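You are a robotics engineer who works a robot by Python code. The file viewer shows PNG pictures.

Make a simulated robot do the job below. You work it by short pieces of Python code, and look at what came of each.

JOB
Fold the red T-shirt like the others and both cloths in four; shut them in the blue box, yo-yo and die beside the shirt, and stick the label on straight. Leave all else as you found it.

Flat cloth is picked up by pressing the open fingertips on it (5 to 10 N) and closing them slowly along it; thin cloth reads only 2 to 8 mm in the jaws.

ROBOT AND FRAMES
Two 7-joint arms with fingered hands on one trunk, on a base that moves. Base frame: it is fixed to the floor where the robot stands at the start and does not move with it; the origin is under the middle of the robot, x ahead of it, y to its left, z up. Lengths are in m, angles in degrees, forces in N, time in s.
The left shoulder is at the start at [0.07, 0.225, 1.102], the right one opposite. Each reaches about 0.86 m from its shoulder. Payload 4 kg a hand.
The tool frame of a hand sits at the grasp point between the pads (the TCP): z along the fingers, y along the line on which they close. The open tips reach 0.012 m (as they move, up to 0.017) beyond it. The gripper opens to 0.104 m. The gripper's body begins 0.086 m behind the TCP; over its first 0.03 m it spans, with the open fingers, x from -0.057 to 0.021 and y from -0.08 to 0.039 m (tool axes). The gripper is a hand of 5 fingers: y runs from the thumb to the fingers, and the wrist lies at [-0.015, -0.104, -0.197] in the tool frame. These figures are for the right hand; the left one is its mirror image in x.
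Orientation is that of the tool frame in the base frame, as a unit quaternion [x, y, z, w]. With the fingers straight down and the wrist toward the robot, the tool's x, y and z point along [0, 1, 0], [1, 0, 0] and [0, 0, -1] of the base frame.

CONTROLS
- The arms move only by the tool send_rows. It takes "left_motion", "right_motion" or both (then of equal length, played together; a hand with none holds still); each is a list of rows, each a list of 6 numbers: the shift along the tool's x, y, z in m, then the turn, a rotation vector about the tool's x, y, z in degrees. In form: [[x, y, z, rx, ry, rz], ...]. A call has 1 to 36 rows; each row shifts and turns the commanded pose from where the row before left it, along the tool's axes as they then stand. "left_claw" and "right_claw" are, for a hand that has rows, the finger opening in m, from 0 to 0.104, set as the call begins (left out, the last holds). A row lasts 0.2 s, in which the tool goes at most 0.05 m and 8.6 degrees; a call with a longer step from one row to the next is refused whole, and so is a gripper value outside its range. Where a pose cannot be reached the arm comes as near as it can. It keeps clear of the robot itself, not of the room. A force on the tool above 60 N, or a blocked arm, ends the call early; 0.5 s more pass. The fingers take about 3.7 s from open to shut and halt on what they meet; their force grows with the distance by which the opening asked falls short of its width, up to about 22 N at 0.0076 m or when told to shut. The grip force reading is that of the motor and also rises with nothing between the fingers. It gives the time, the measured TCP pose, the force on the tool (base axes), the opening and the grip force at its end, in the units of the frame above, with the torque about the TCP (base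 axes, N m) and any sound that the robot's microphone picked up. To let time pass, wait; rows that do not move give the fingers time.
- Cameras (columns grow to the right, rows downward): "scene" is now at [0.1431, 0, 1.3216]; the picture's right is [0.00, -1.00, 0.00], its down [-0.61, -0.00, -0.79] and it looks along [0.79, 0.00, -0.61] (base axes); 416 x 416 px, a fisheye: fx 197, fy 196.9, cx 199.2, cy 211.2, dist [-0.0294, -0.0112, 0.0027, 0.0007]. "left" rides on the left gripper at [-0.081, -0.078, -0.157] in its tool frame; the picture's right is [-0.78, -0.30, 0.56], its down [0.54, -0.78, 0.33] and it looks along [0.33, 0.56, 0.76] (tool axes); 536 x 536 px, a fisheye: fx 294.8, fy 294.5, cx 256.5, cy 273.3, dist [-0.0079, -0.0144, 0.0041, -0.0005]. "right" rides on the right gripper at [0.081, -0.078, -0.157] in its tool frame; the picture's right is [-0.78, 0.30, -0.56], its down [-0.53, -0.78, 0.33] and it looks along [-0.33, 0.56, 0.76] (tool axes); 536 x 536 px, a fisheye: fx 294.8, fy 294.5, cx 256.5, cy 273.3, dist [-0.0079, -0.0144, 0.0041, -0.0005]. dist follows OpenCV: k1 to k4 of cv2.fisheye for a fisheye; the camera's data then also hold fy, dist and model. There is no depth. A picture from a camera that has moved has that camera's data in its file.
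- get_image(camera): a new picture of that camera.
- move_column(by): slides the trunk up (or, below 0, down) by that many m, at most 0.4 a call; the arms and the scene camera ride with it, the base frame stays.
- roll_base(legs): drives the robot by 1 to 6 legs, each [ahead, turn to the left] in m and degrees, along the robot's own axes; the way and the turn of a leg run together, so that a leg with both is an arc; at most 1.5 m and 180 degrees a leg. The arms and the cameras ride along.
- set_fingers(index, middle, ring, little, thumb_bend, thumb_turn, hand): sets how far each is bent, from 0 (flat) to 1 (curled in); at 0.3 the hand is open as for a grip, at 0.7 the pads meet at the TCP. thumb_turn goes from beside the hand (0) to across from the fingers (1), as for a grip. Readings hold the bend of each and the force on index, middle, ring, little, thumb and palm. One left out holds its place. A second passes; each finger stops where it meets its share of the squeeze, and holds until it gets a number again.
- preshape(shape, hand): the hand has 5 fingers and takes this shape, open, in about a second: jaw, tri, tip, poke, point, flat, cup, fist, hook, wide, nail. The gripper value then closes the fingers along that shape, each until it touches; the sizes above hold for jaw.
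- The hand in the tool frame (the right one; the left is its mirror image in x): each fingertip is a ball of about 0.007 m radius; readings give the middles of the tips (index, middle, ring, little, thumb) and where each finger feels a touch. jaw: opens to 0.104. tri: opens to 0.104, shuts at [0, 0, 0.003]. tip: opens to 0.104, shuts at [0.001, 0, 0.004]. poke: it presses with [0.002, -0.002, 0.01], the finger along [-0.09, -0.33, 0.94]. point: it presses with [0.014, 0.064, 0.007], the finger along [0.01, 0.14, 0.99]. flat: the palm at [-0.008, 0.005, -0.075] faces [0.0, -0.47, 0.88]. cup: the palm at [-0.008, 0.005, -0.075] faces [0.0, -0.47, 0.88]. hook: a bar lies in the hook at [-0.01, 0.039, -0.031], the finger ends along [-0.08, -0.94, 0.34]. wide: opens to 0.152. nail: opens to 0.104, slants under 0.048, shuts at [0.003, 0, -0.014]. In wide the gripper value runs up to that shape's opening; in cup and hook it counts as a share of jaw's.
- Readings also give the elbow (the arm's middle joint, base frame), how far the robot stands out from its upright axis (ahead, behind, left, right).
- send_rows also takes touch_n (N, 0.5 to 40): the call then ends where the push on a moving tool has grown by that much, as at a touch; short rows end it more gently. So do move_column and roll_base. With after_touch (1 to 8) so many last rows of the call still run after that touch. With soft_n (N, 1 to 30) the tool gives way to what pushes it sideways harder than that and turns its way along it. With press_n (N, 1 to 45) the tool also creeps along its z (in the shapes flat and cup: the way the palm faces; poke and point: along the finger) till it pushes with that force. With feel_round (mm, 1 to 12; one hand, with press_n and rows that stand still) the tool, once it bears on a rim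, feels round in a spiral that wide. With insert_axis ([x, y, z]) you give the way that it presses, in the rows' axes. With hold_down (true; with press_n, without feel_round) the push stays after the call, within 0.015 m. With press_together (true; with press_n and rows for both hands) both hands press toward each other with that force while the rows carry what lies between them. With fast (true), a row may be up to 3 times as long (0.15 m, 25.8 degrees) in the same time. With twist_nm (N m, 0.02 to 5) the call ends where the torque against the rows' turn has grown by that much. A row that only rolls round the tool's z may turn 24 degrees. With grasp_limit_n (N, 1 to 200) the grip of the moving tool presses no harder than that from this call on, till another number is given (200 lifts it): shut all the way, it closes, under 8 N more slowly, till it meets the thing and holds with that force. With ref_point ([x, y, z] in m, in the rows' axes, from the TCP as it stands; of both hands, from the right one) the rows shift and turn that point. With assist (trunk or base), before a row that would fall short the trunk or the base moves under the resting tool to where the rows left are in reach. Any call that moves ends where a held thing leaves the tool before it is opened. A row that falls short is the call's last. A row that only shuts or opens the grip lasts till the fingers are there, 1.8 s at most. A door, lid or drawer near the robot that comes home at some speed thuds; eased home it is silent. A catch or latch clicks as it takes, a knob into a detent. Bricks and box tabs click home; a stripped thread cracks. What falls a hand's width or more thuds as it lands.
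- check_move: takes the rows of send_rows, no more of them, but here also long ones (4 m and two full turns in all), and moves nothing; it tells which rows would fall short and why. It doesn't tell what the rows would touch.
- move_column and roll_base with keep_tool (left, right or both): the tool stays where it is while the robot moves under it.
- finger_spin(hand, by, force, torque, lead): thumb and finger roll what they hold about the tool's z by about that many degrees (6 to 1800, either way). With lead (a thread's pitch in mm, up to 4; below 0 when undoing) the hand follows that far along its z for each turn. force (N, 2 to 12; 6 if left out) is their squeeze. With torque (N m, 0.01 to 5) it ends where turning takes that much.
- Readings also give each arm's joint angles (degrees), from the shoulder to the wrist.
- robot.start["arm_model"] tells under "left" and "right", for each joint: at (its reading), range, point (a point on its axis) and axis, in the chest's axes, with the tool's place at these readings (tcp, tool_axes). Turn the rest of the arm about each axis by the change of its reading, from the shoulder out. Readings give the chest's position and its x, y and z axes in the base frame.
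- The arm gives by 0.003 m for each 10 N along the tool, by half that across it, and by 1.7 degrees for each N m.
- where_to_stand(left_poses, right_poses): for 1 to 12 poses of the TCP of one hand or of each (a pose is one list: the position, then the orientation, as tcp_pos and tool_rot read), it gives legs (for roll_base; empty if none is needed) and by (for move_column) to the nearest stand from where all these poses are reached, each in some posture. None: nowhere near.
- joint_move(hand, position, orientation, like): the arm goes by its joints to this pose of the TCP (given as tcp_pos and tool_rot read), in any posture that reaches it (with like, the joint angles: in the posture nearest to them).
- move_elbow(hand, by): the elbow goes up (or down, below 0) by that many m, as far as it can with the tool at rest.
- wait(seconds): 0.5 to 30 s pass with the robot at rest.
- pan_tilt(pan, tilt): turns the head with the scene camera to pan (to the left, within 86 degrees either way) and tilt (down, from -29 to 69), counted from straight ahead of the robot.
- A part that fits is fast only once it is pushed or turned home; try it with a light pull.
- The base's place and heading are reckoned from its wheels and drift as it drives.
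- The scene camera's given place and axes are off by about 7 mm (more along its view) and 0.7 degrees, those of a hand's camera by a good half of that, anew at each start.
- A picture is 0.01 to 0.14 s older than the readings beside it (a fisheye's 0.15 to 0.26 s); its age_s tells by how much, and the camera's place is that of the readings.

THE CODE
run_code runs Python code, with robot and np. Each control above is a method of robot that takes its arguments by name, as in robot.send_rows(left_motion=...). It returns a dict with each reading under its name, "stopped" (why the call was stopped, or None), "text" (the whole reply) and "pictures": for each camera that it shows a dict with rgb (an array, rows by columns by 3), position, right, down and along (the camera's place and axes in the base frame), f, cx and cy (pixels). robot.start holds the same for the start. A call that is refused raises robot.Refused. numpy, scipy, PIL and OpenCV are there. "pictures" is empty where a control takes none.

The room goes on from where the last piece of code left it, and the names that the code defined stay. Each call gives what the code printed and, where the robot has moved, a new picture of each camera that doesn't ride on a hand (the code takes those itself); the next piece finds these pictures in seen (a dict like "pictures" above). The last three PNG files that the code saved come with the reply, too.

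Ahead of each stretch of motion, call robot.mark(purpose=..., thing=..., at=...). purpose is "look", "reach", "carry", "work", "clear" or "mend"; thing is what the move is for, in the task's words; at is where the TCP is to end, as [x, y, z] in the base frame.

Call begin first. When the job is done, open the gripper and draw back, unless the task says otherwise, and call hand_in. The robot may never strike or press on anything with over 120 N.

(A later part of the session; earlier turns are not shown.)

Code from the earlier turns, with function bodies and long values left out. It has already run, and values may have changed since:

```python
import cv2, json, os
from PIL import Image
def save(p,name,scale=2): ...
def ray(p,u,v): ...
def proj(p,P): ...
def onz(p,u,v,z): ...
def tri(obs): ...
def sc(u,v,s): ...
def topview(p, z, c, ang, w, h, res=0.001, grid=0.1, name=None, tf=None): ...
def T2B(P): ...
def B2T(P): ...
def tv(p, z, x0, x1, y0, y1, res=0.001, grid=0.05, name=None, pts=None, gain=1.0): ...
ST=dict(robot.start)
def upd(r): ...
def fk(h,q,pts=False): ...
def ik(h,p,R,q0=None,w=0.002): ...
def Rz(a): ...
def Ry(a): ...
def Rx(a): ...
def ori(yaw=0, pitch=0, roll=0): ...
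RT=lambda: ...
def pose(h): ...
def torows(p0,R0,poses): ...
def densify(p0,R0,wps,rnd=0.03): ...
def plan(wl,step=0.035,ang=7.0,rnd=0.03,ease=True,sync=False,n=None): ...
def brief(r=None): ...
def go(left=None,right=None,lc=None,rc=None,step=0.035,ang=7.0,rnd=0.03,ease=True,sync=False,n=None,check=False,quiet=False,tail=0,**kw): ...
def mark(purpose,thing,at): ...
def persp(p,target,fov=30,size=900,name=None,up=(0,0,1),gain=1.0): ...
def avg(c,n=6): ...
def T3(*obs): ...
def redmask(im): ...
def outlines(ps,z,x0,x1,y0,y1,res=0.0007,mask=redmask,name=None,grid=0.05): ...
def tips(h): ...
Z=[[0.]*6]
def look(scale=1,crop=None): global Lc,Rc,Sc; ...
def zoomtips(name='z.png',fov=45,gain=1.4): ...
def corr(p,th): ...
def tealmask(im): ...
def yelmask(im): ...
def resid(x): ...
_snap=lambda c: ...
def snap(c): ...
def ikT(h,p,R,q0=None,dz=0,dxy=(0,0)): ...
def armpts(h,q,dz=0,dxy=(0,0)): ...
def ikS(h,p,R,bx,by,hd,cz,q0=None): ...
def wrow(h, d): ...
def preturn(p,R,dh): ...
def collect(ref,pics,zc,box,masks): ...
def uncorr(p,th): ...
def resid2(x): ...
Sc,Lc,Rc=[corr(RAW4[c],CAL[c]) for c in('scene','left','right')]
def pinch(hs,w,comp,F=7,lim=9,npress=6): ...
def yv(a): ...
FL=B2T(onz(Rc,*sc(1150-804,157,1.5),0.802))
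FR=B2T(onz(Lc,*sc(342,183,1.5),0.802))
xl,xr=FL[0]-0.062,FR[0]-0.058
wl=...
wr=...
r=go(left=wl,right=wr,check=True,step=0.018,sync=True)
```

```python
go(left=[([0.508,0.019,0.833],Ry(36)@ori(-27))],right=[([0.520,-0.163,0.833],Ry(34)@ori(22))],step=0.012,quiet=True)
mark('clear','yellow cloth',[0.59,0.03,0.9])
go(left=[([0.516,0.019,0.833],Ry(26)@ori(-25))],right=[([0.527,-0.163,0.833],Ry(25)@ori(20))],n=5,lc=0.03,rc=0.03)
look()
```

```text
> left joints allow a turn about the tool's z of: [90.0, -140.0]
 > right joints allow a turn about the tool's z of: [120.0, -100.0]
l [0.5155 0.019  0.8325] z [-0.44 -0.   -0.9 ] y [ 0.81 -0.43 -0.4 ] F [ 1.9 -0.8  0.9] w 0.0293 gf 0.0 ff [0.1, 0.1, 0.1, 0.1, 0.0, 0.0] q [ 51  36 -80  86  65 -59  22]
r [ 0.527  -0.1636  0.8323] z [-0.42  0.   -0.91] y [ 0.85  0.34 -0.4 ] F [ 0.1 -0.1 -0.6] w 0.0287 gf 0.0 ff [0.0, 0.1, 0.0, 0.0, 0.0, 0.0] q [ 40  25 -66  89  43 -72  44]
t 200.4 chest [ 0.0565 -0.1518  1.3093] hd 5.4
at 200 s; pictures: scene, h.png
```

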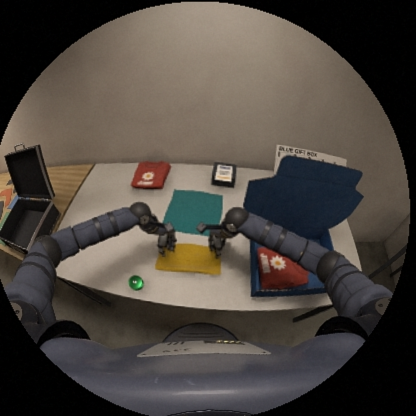

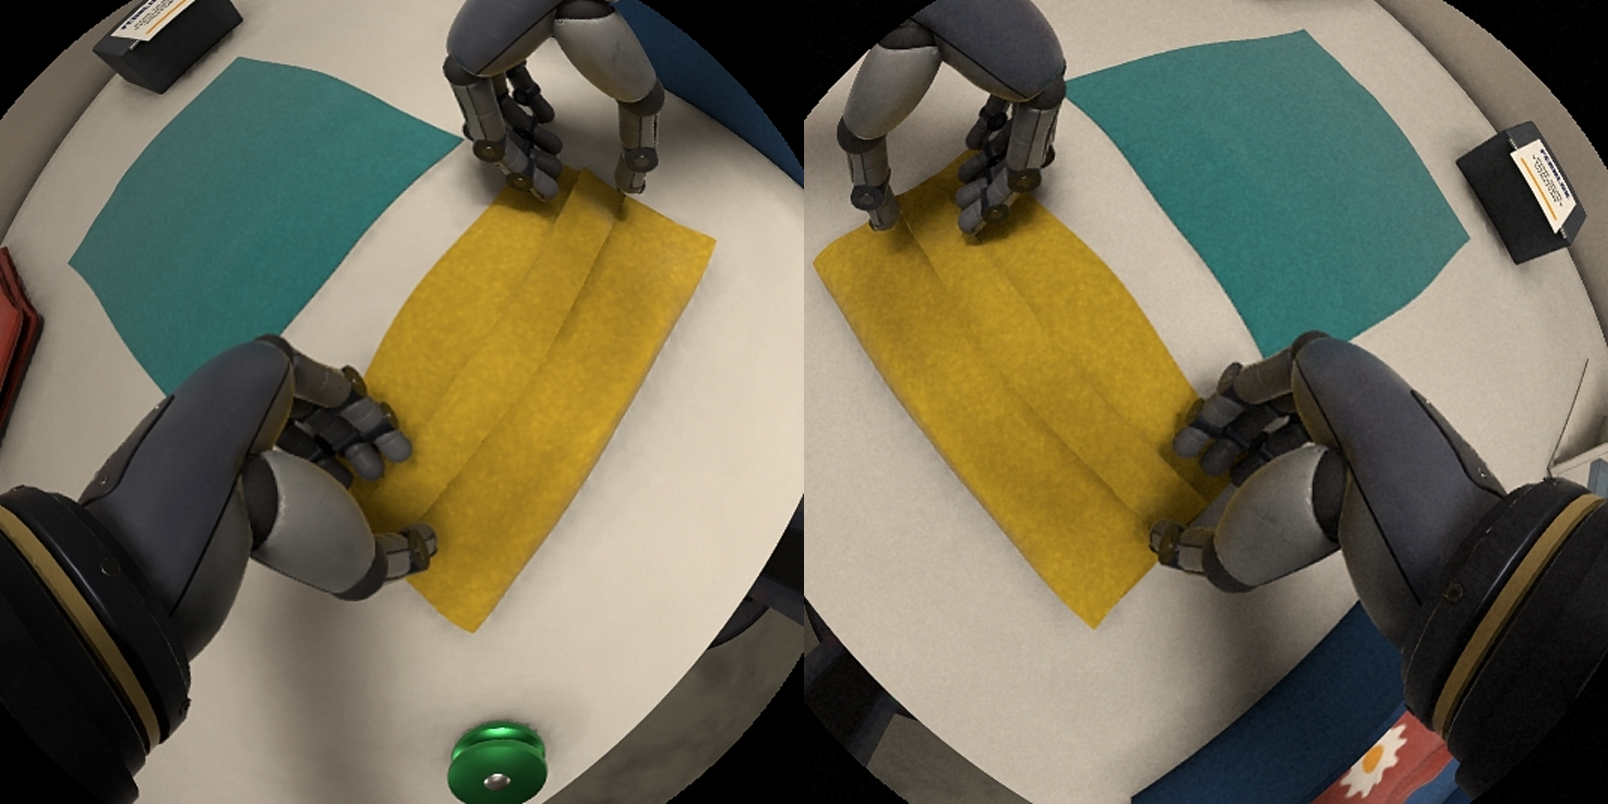

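```python
Lc=avg('left',4);Rc=avg('right',4);Sc=avg('scene',4)
def enh(im):
    g=im[...,:2].astype(float).mean(2); g=(g-cv2.GaussianBlur(g,(0,0),25))*5+128
    return np.clip(np.dstack([g]*3),0,255).astype(np.uint8)
def tve(p,z,*b,res=0.0005,grid=0.02,pts=None):
    im=tv(p,z,*b,res,0); e=enh(im); g=tv(p,z,*b,res,grid,pts=pts)
    return np.clip(0.55*e+0.45*im+(g.astype(float)-im)*0.8,0,255).astype(np.uint8)
bx=(0.42,0.60,-0.24,0.1)
Image.fromarray(np.vstack([np.hstack([tve(Lc,z,*bx),tve(Rc,z,*bx)]) for z in(0.805,0.815)]+[np.hstack([tve(Sc,0.805,*bx),tve(Sc,0.815,*bx)])])).save('t.png')
print(tips('left'),tips('right'))
```

```text
[[0.5295 0.0044 0.8224]
 [0.5357 0.0193 0.8178]
 [0.5447 0.0332 0.8179]
 [0.557  0.0465 0.8255]
 [0.4959 0.0284 0.8385]] [[ 0.5423 -0.1506  0.8211]
 [ 0.5475 -0.1664  0.8191]
 [ 0.5554 -0.1824  0.819 ]
 [ 0.565  -0.1959  0.8265]
 [ 0.5063 -0.1712  0.8384]]
at 200 s; pictures: t.png
```

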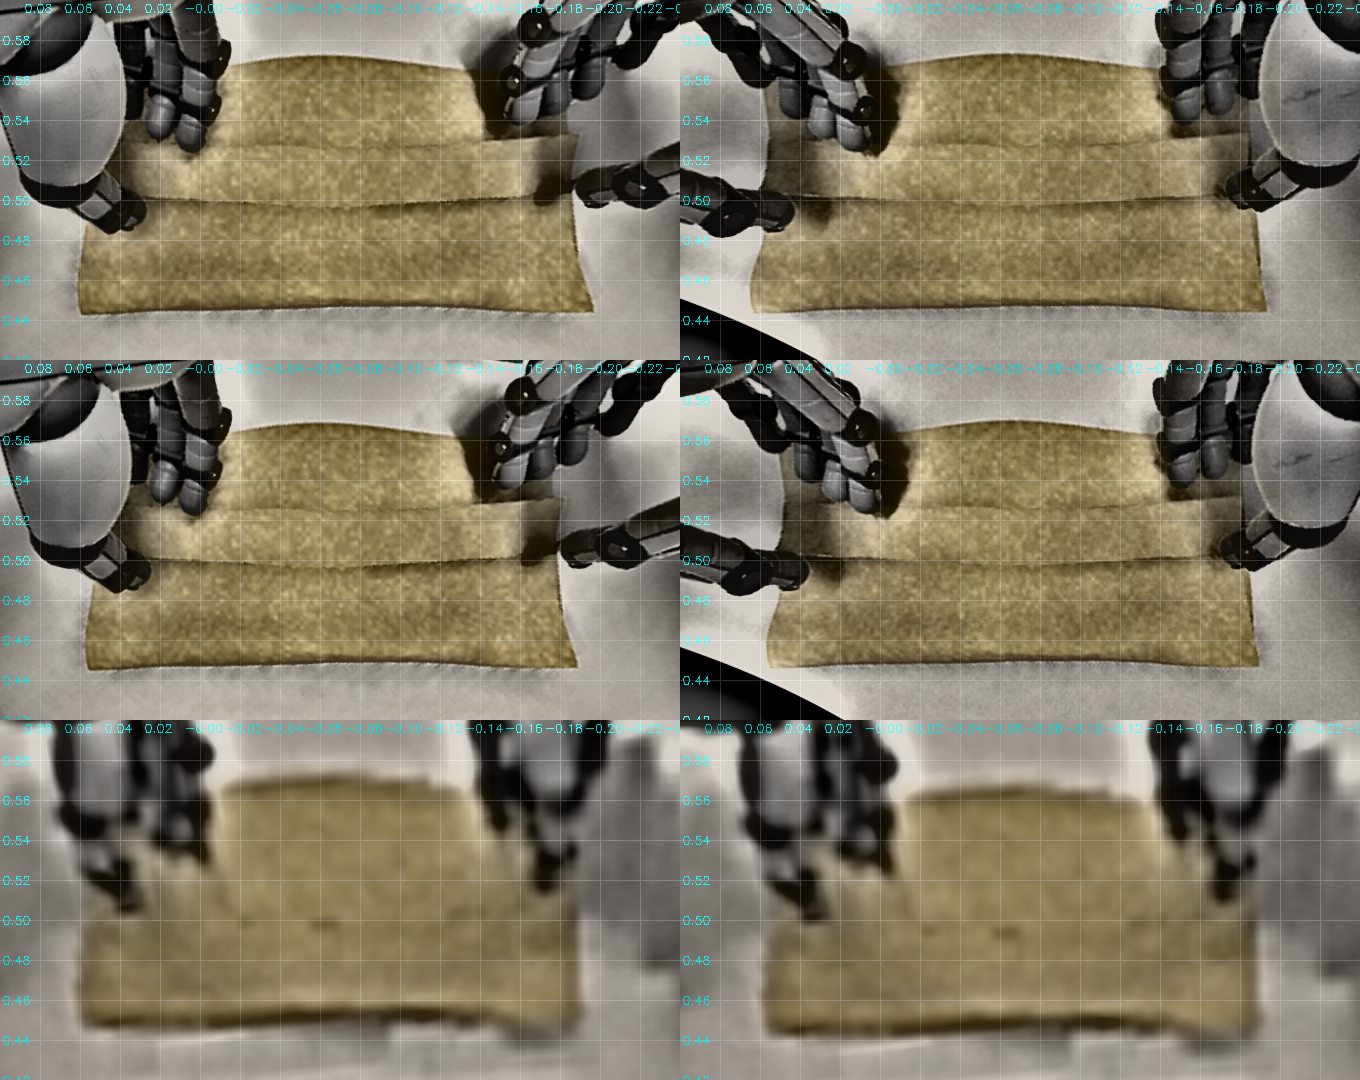

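```python
mark('mend','yellow cloth',[0.545,0.04,0.82])
def sweep(yl,yr,x0,x1,z,first=True):
    wl=[([x0+0.025,yl-0.008,z+0.028],ori(-25,-14)),([x0,yl-0.003,z+0.018],ori(-25,-12)),([x0,yl-0.003,z],ori(-25,-12))]
    wr=[([x0+0.03,yr+0.006,z+0.028],ori(22,-14)),([x0+0.002,yr+0.003,z+0.018],ori(22,-12)),([x0+0.002,yr+0.003,z],ori(22,-12))]
    go(left=wl,right=wr,step=0.015,rnd=0.008,sync=True,quiet=True)
    print(tips('left')[:2],tips('right')[:2])
    go(left=[([x1,yl+0.002,z],ori(-25,-12))],right=[([x1+0.003,yr-0.002,z],ori(22,-12))],step=0.010)
sweep(0.034,-0.160,0.463,0.543,0.8203)
look()
Image.fromarray(np.hstack([tve(Lc,0.805,*bx),tve(Rc,0.805,*bx)])).save('t.png')
```

```text
[[0.4783 0.0162 0.8126]
 [0.4856 0.0313 0.8113]] [[ 0.482  -0.144   0.8121]
 [ 0.4883 -0.1595  0.8126]]
 > left joints allow a turn about the tool's z of: [110.0, -160.0]
 > right joints allow a turn about the tool's z of: [120.0, -120.0]
l [0.5438 0.0366 0.8213] z [-0.19  0.09 -0.98] y [ 0.89 -0.41 -0.21] F [-1.4  0.6  0.6] w 0.0293 gf 0.0 ff [0.0, 0.1, 0.1, 0.0, 0.0, 0.0] q [ 50  39 -83  91  45 -51  32]
r [ 0.5458 -0.1619  0.8196] z [-0.19 -0.08 -0.98] y [ 0.91  0.37 -0.21] F [-1.4  1.2 -0.8] w 0.0287 gf 0.0 ff [0.1, 0.1, 0.0, 0.1, 0.0, 0.0] q [ 39  25 -70  92  26 -68  48]
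t 205.1 chest [ 0.0564 -0.1519  1.309 ] hd 5.4
at 205 s; pictures: scene, h.png, t.png
```

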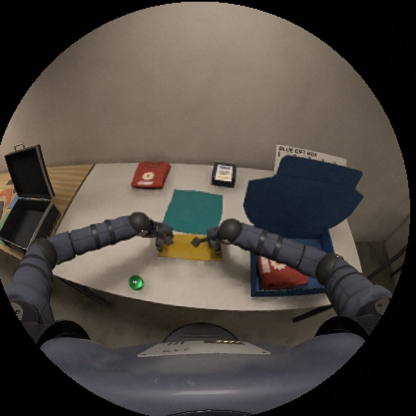

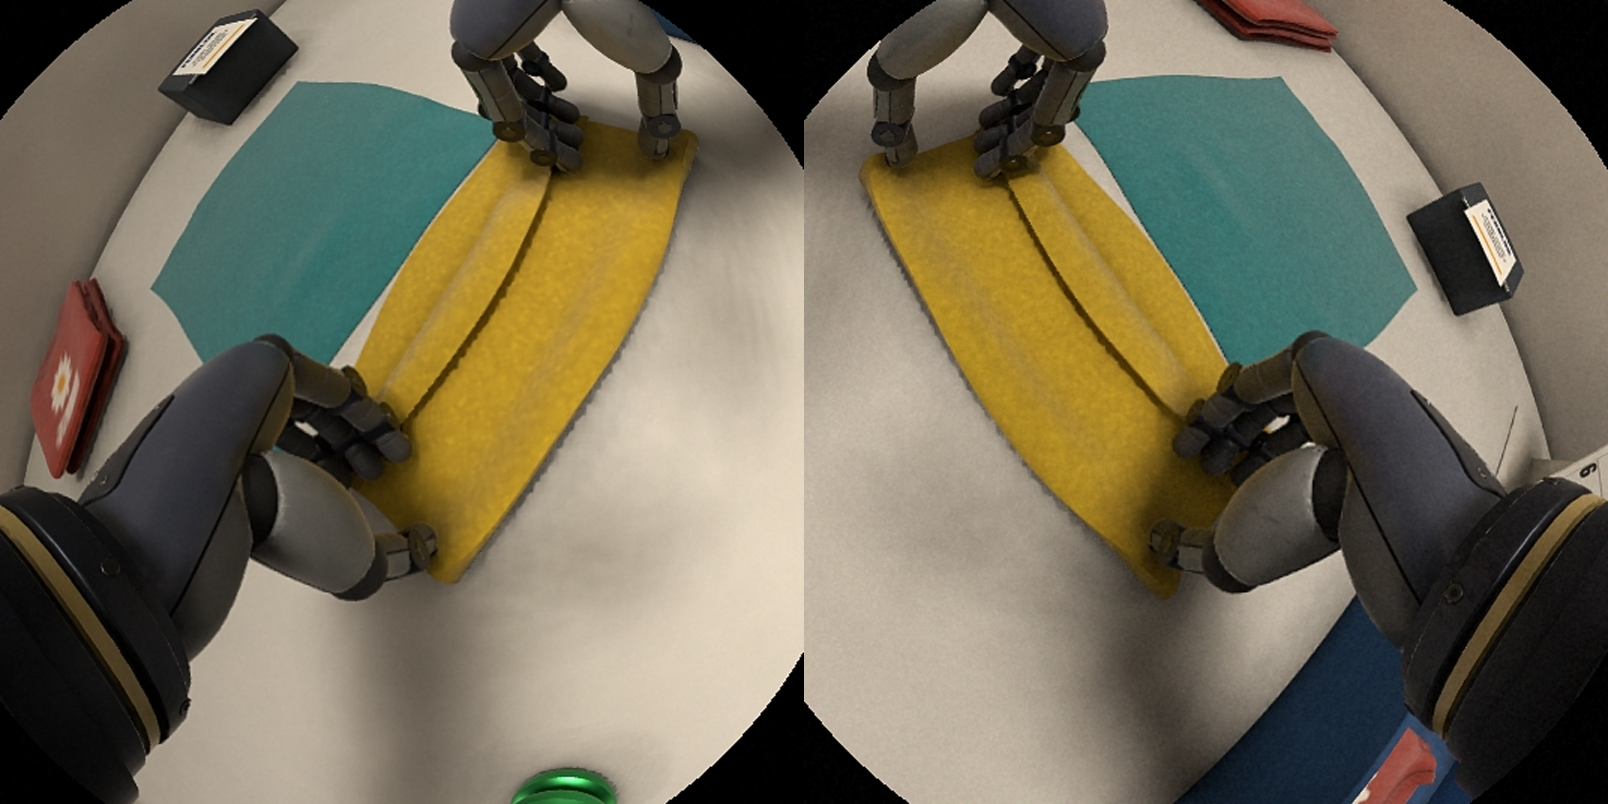

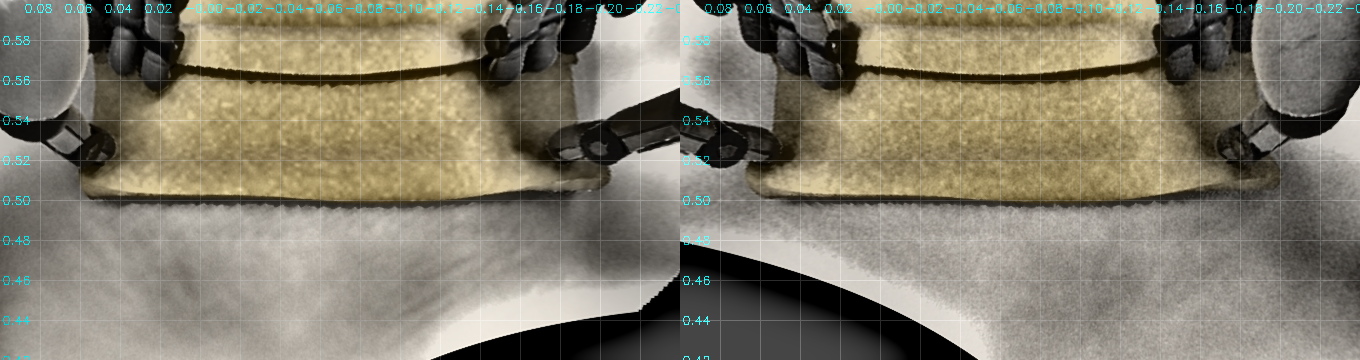

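```python
def about_tip(h,R,i=1,dz=0,dx=0):
    t=tips(h)[i]+[dx,0,dz]; return t-R@np.array(ST[h+'_fingertips'][i])
Rl,Rr=ori(-10,4),ori(10,4)
pl,pr=about_tip('left',Rl,dx=-0.003),about_tip('right',Rr,dx=-0.003); pl[2]=pr[2]=0.8152
print(pl,pr)
r=go(left=[(pl,Rl)],right=[(pr,Rr)],check=True,ang=4)
if 'every row' in r['text']:
    go(left=[(pl,Rl)],right=[(pr,Rr)],ang=4,quiet=True)
    r=upd(robot.send_rows(left_motion=Z*4,right_motion=Z*4,press_n=3.5)); brief(r)
    print(tips('left')[[0,1,4]],tips('right')[[0,1,4]])
    look()
```

```text
[0.5402 0.0309 0.8152] [ 0.5425 -0.1573  0.8152]
8 rows: every row is in reach
left fingertips at the last pose, as now bent (base frame): [[0.389, 0.405, 0.812], [0.379, 0.419, 0.812], [0.371, 0.433, 0.816], [0.363, 0.446, 0.828], [0.348, 0.385, 0.81]]
right fingertips at the last pose, as now bent (base frame): [[0.507, 0.285, 0.813], [0.521, 0.275, 0.814], [0.535, 0.266, 0.817], [0.548, 0.257, 0.829], [0.486, 0.245, 0.811]]
 > left_mean force: [0.79, 1.54, 3.8]
 > right_mean force: [0.5, 0.75, 2.54]
 > left joints allow a turn about the tool's z of: [40.0, -130.0]
 > right joints allow a turn about the tool's z of: [90.0, -60.0]
l [0.5398 0.0307 0.8154] z [ 0.07 -0.01 -1.  ] y [ 0.98 -0.17  0.07] F [ 0.7 -0.1  2.3] w 0.0296 gf 0.0 ff [0.0, 0.0, 0.1, 0.1, 0.1, 0.1] q [ 35  41 -74 100   9 -49  61]
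r [ 0.5425 -0.1564  0.8147] z [ 0.07  0.01 -1.  ] y [0.98 0.17 0.07] F [1.1 0.5 3.4] w 0.031 gf 0.1 ff [0.1, 0.0, 0.0, 0.0, 0.0, 0.0] q [ 29  25 -71  98  -2 -67  70]
t 208.6 chest [ 0.0559 -0.1519  1.3093] hd 5.4
[[0.5602 0.021  0.8139]
 [0.5638 0.0374 0.8127]
 [0.5181 0.0344 0.8106]] [[ 0.5632 -0.1469  0.8125]
 [ 0.566  -0.1634  0.8129]
 [ 0.5213 -0.1604  0.8101]]
at 209 s; pictures: scene, h.png
```

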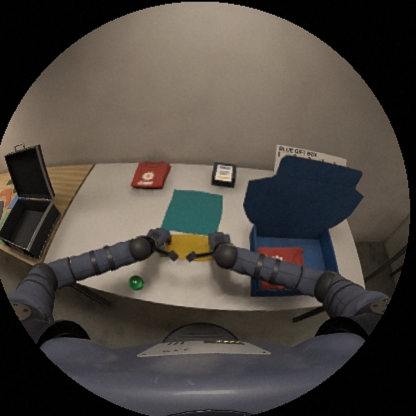

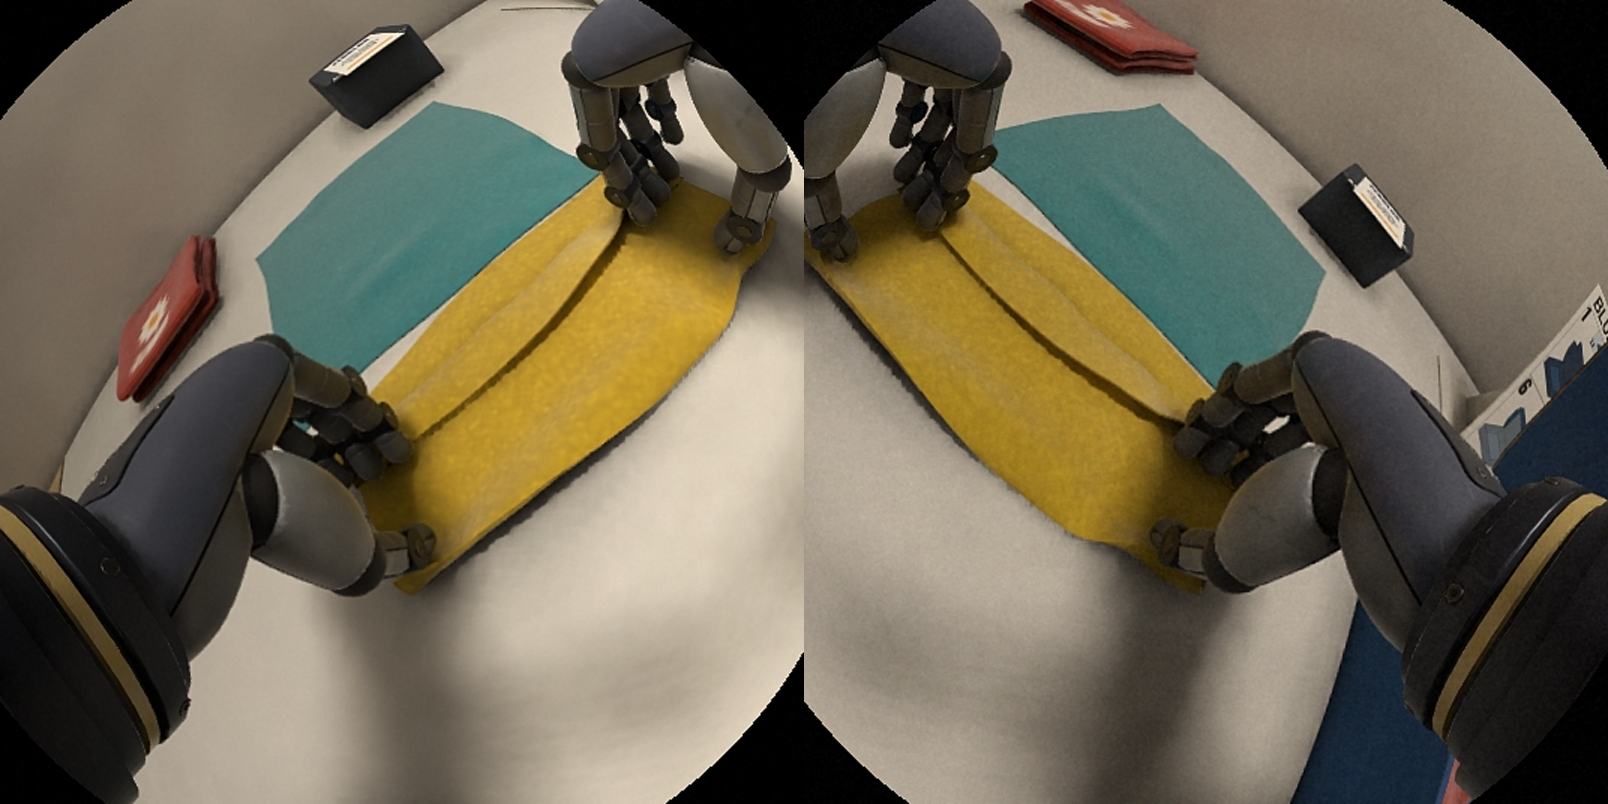

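```python
go(left=[(pose('left')[0]+[-0.032,-0.002,-0.001],ori(-10,1.8))],right=[(pose('right')[0]+[-0.032,0.002,-0.001],ori(10,1.8))],n=11,ease=False,lc=0.09,rc=0.09,press_n=3.5,tail=1)
print(tips('left')[[0,1,4]],tips('right')[[0,1,4]])
look()
bx=(0.42,0.64,-0.24,0.1)
Image.fromarray(np.hstack([tve(Lc,0.805,*bx),tve(Rc,0.805,*bx)])).save('t.png')
```

```text
> left joints allow a turn about the tool's z of: [40.0, -110.0]
 > right joints allow a turn about the tool's z of: [80.0, -70.0]
l [0.5088 0.029  0.8143] z [ 0.03 -0.01 -1.  ] y [ 0.98 -0.18  0.03] F [ 3.8 -1.1  3.7] w 0.0905 gf 0.1 ff [0.0, 0.0, 0.1, 0.0, 0.1, 0.0] q [ 32  43 -74 104   9 -52  62]
r [ 0.511  -0.1546  0.8138] z [ 0.03  0.01 -1.  ] y [0.98 0.18 0.03] F [0.8 0.1 3. ] w 0.0911 gf 0.1 ff [0.1, 0.0, 0.0, 0.0, 0.0, 0.0] q [ 27  26 -71 102  -2 -71  70]
t 211.5 chest [ 0.0563 -0.152   1.3093] hd 5.4
[[0.5585 0.0134 0.8117]
 [0.5625 0.0315 0.8119]
 [0.4568 0.036  0.8098]] [[ 0.5618 -0.1395  0.8113]
 [ 0.5644 -0.1561  0.8112]
 [ 0.4576 -0.1628  0.8096]]
at 212 s; pictures: scene, h.png, t.png
```

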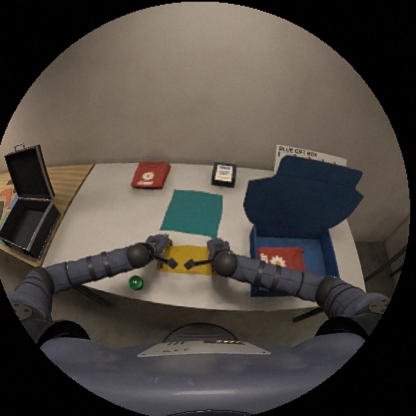

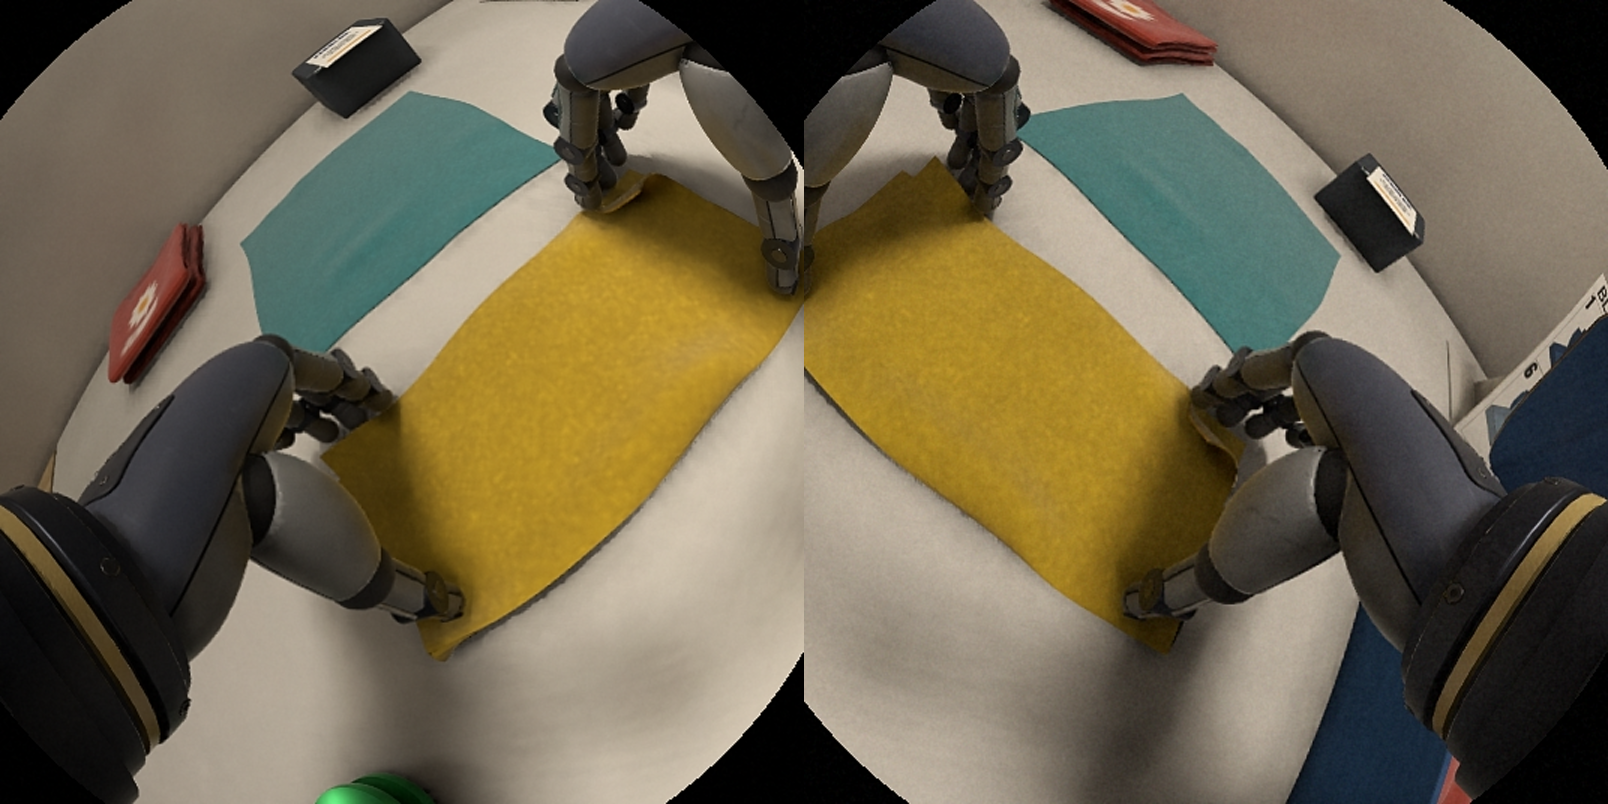

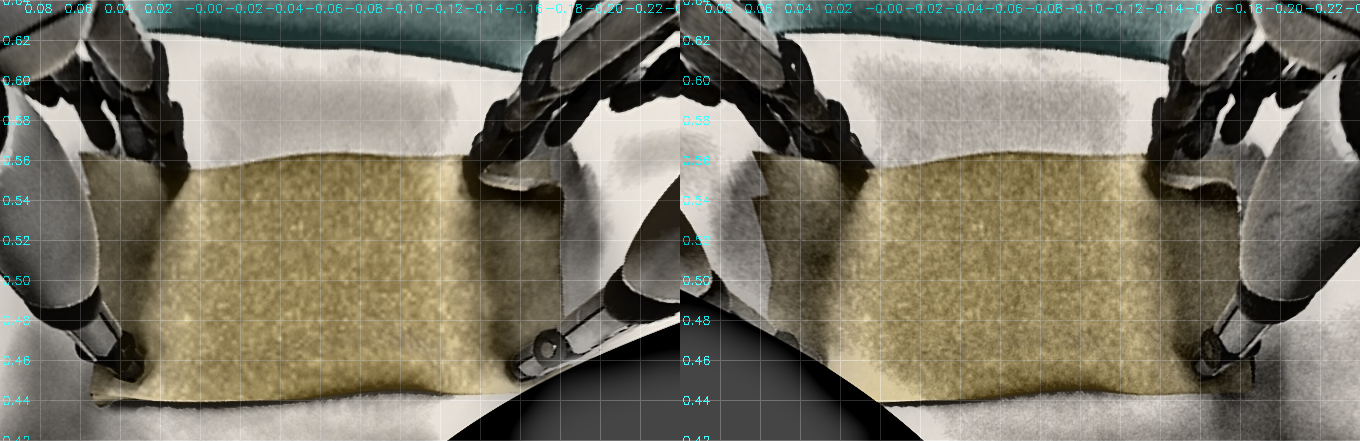

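```python
mark('reach','yellow cloth',[0.55,-0.16,0.815])
wl=[([0.509,0.029,0.85],None),([0.54,0.03,0.93],ori(-50,0))]
wr=[([0.511,-0.155,0.85],None),([0.45,-0.19,0.93],ori(55,0))]
go(left=wl,right=wr,lc=0.045,rc=0.045,step=0.025,sync=True)
look(); Lc=avg('left',3);Rc=avg('right',3);Sc=avg('scene',3)
bx=(0.42,0.60,-0.22,0.1)
Image.fromarray(np.vstack([np.hstack([tve(Lc,0.804,*bx,res=0.0004),tve(Rc,0.804,*bx,res=0.0004)]),np.hstack([tv(Sc,0.804,*bx,0.0004,0.02)]*2)])).save('t.png')
```

```text
> left joints allow a turn about the tool's z of: [170.0, -160.0]
 > right joints allow a turn about the tool's z of: [100.0, -220.0]
l [0.5393 0.03   0.9285] z [ 0.01 -0.   -1.  ] y [ 0.64 -0.77  0.01] F [ 0.9 -0.9 -0.9] w 0.0455 gf 0.1 ff [0.0, 0.0, 0.0, 0.0, 0.0, 0.0] q [ 61  51 -86 105  66 -40   1]
r [ 0.4495 -0.1901  0.9293] z [ 0.01 -0.   -1.  ] y [0.57 0.82 0.  ] F [0.3 0.7 0.2] w 0.0455 gf 0.1 ff [0.0, 0.1, 0.0, 0.1, 0.0, 0.1] q [ 42  48 -75 127  34 -57  30]
t 214.0 chest [ 0.0564 -0.1521  1.3087] hd 5.4
at 214 s; pictures: scene, h.png, t.png
```

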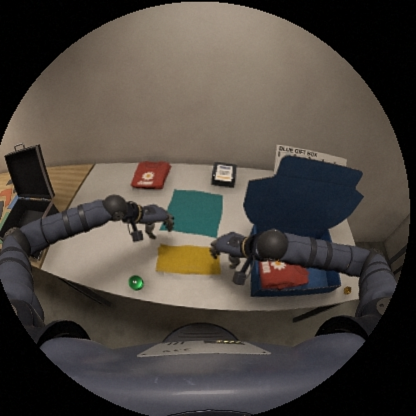

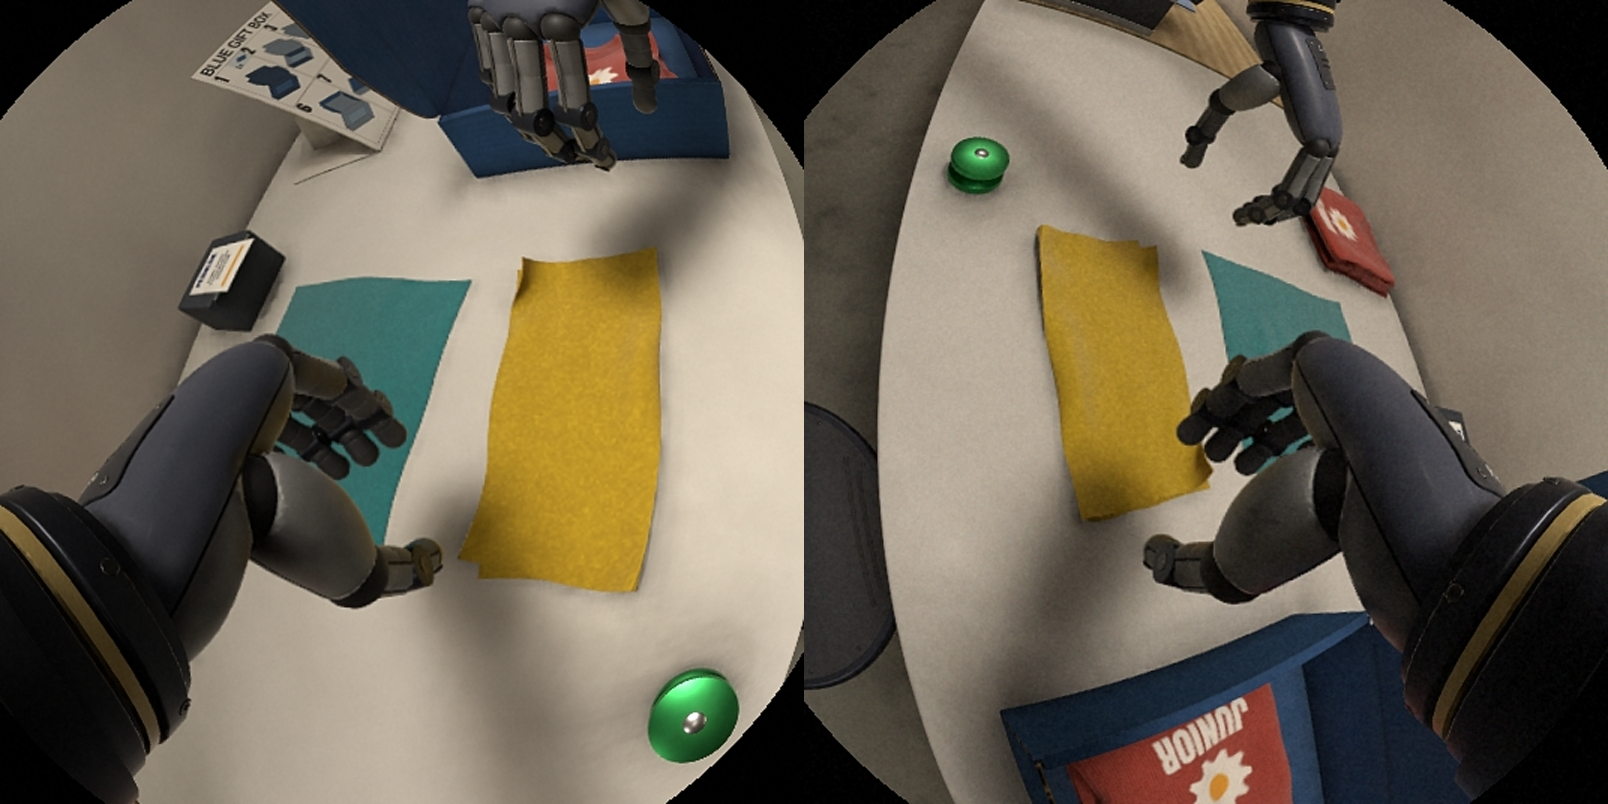

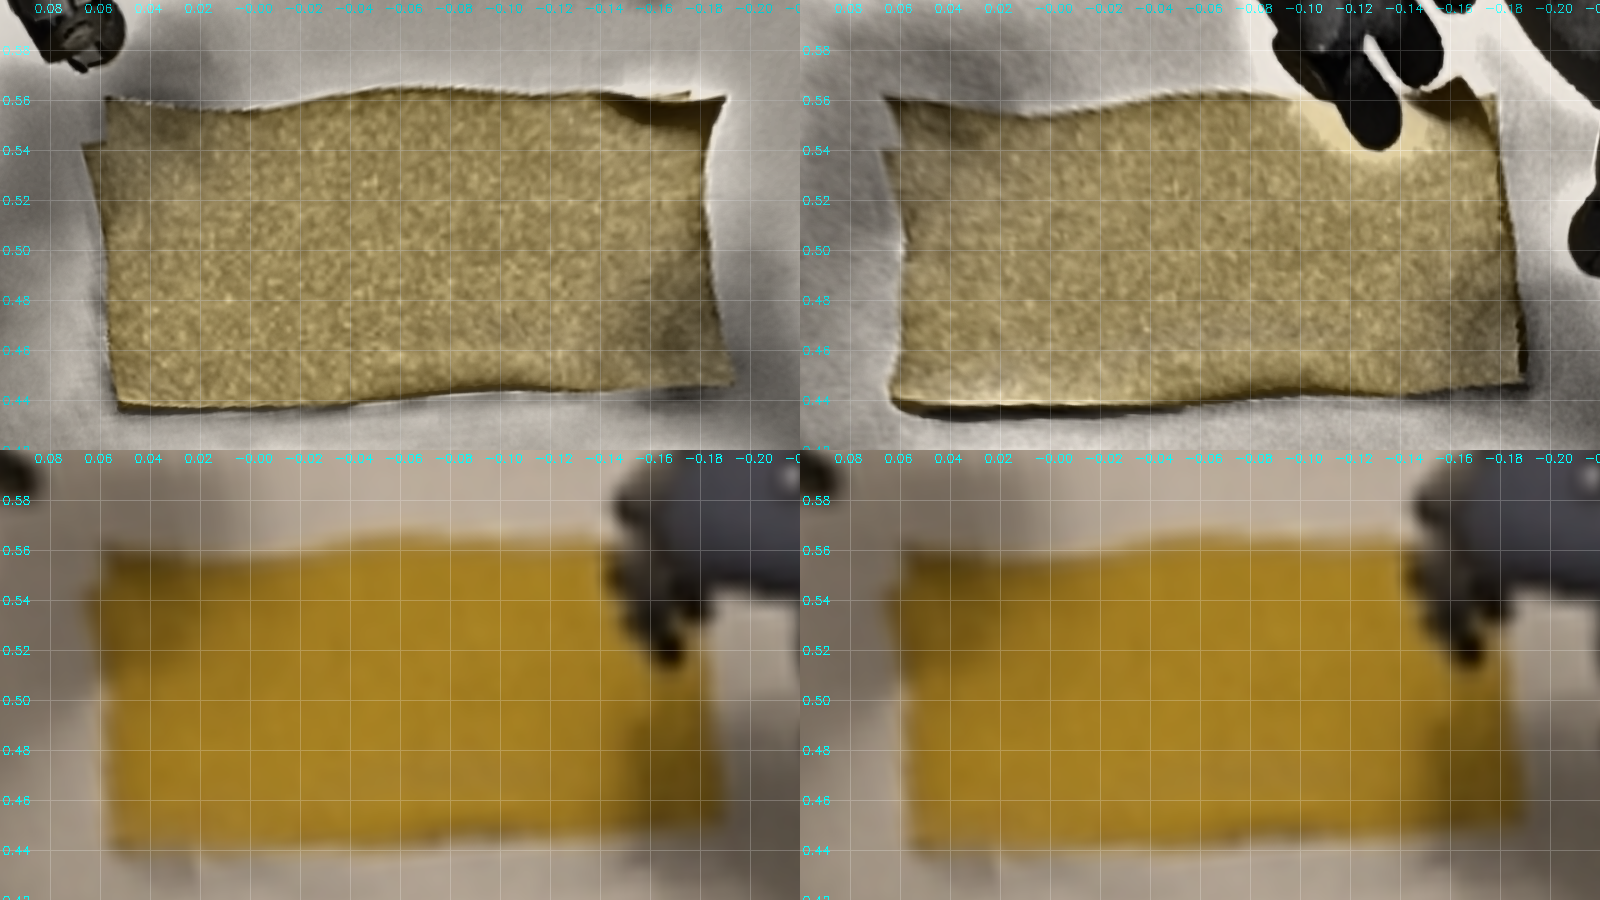

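```python
wl=[([0.555,-0.10,0.89],ori(-78,-1)),([0.551,-0.157,0.845],ori(-86,-1)),([0.551,-0.157,0.816],ori(-86,-1))]
wr=[([0.452,-0.18,0.89],ori(85,2)),([0.456,-0.166,0.845],ori(92,2.5)),([0.456,-0.166,0.816],ori(92,2.5))]
r=go(left=wl,right=wr,check=True,step=0.025,sync=True)
if 'every row' in r['text']:
    go(left=wl,right=wr,step=0.025,sync=True,rnd=0.02,quiet=True)
    pinch(['left','right'],0.045,{'left':[0,0.017,0],'right':[0,0.017,0]},F=7,lim=9)
    look(); zoomtips(fov=50,name='z0.png')
```

```text
12 rows: every row is in reach
left fingertips at the last pose, as now bent (base frame): [[0.523, 0.245, 0.811], [0.534, 0.258, 0.811], [0.545, 0.269, 0.814], [0.558, 0.28, 0.827], [0.483, 0.29, 0.814]]
right fingertips at the last pose, as now bent (base frame): [[0.417, 0.214, 0.813], [0.429, 0.226, 0.813], [0.441, 0.238, 0.817], [0.45, 0.25, 0.829], [0.465, 0.176, 0.811]]
left pressed [ 0.5503 -0.1573  0.8126] [1.1, 1.0, 6.3] [[0.5467, -0.1877, 0.8077], [0.5632, -0.1866, 0.8081], [0.548, -0.1276, 0.8099]]
right pressed [ 0.4553 -0.1651  0.8134] [1.7, -1.7, 7.4] [[0.448, -0.1343, 0.8099], [0.4658, -0.1352, 0.8105], [0.4567, -0.1954, 0.8082]]
 > left_mean force: [1.21, -2.42, 7.22]
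 > right_mean force: [0.6, -0.71, 7.13]
 > right_touch: [-, -, -, -, [0.0015, -0.0165, 0.0135]]
 > left joints allow a turn about the tool's z of: [50.0, -100.0]
 > right joints allow a turn about the tool's z of: [150.0, -80.0]
l [ 0.5505 -0.1421  0.8143] z [-0.    0.01 -1.  ] y [ 0.06 -1.   -0.01] F [-1.1 -2.1  7.3] w 0.0 gf 8.1 ff [0.0, 0.1, 0.0, 0.0, 0.0, 0.1] q [ 54  15 -87  66  90 -45 -53]
r [ 0.4553 -0.1478  0.8136] z [-0.    0.05 -1.  ] y [-0.04  1.    0.05] F [ 0.2 -0.6  7.6] w 0.0 gf 9.1 ff [0.1, 0.1, 0.1, 0.0, 1.0, 0.0] q [ 48  36 -90  95  76 -34 -36]
t 221.3 chest [ 0.0547 -0.1525  1.31  ] hd 5.4
left [[-0.007, 0.0052, 0.0048], [0.0124, 0.0038, 0.0053], [0.0006, -0.0099, 0.0025]]
right [[0.0065, 0.0007, 0.0039], [-0.0123, 0.0034, 0.0037], [-0.0004, -0.0127, 0.0045]]
at 221 s; pictures: scene, h.png, z0.png
```

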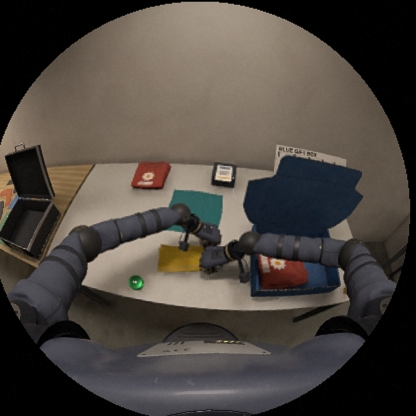

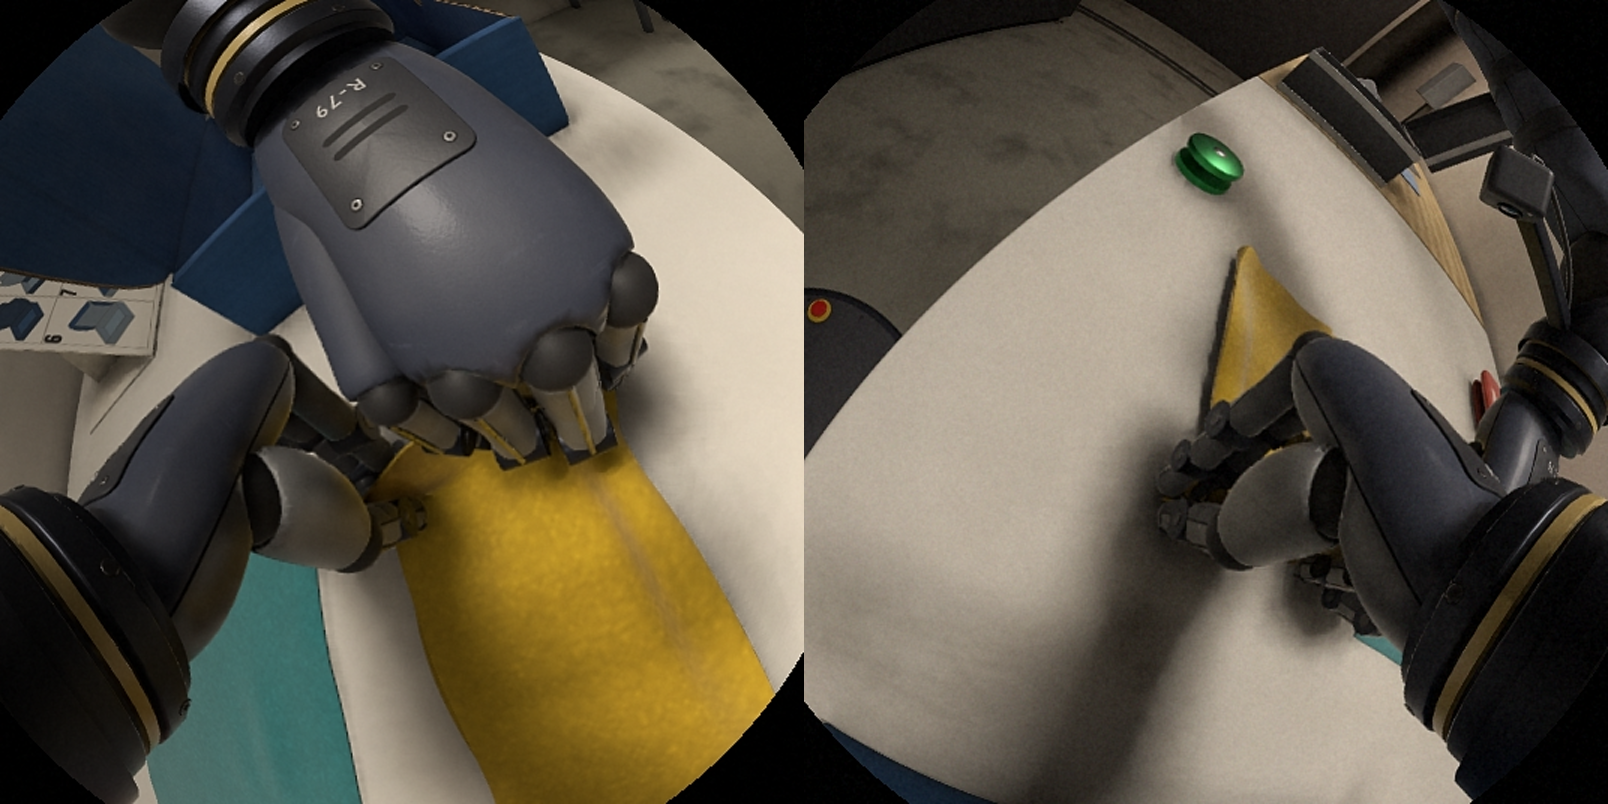

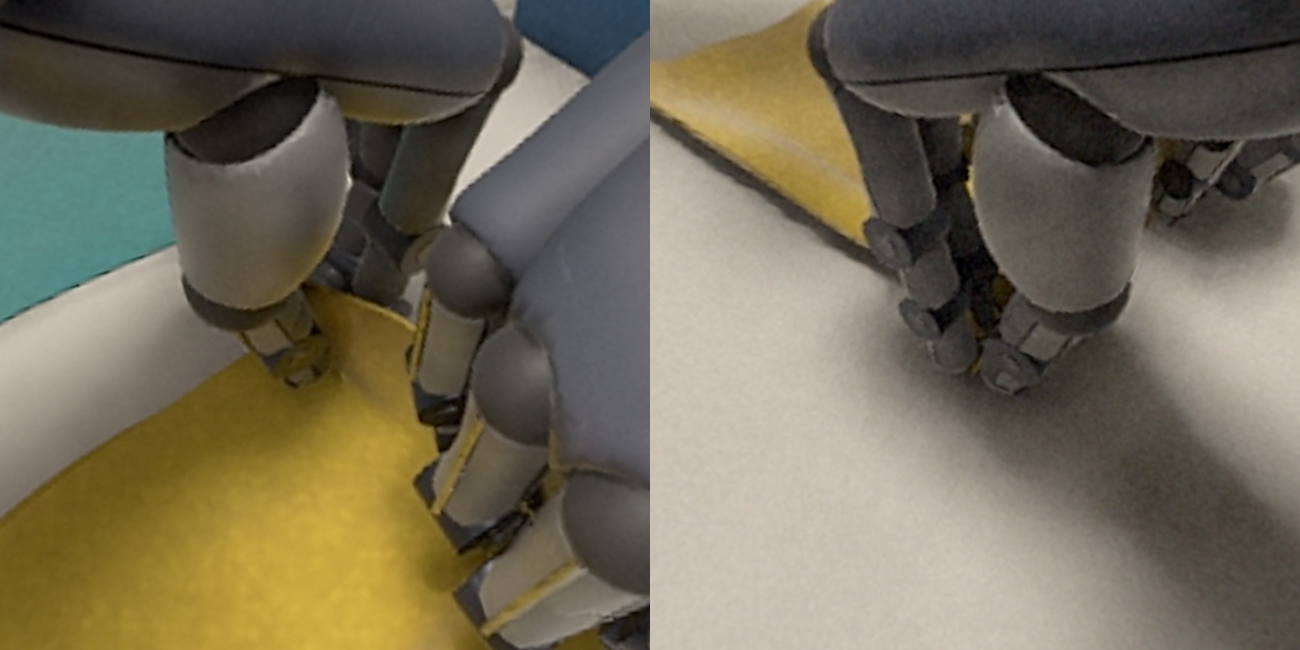

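```python
mark('work','yellow cloth',[0.551,-0.07,0.88])
arc=[(-0.135,0.846,4),(-0.108,0.872,11),(-0.07,0.882,19)]
go(left=[([0.551,y,z],ori(-86,p)) for y,z,p in arc],right=[([0.453,y-0.003,z],ori(92,-p)) for y,z,p in arc],step=0.016,sync=True)
print(ST['left_fingertips'],ST['right_fingertips'])
look(); zoomtips(fov=70)
```

```text
> left joints allow a turn about the tool's z of: [120.0, -30.0]
 > right joints allow a turn about the tool's z of: [100.0, -80.0]
l [ 0.5506 -0.0685  0.8778] z [ 0.02 -0.32 -0.95] y [ 0.07 -0.94  0.32] F [-1.1 -2.7  0.8] w 0.0 gf 8.3 ff [0.0, 0.0, 0.0, 0.0, 0.1, 0.0] q [ 46  32 -69  76 111 -50 -77]
r [ 0.454  -0.0738  0.8783] z [ 0.01 -0.33 -0.94] y [-0.04  0.94 -0.33] F [1.5 0.2 0.1] w 0.0 gf 8.5 ff [0.0, 0.1, 0.0, 0.0, 0.0, 0.1] q [ 60  15 -92  94  62 -65  -7]
t 223.6 chest [ 0.0565 -0.1522  1.31  ] hd 5.4
[[-0.007, 0.0052, 0.0048], [0.0124, 0.0038, 0.0053], [0.0271, 0.0, -0.0007], [0.0433, 0.0013, -0.0122], [0.0006, -0.0099, 0.0025]] [[0.0065, 0.0007, 0.0039], [-0.0113, 0.0028, 0.0049], [-0.0284, 0.0009, 0.0006], [-0.0434, 0.0018, -0.0116], [-0.0004, -0.0127, 0.0045]]
at 224 s; pictures: scene, h.png, z.png
```

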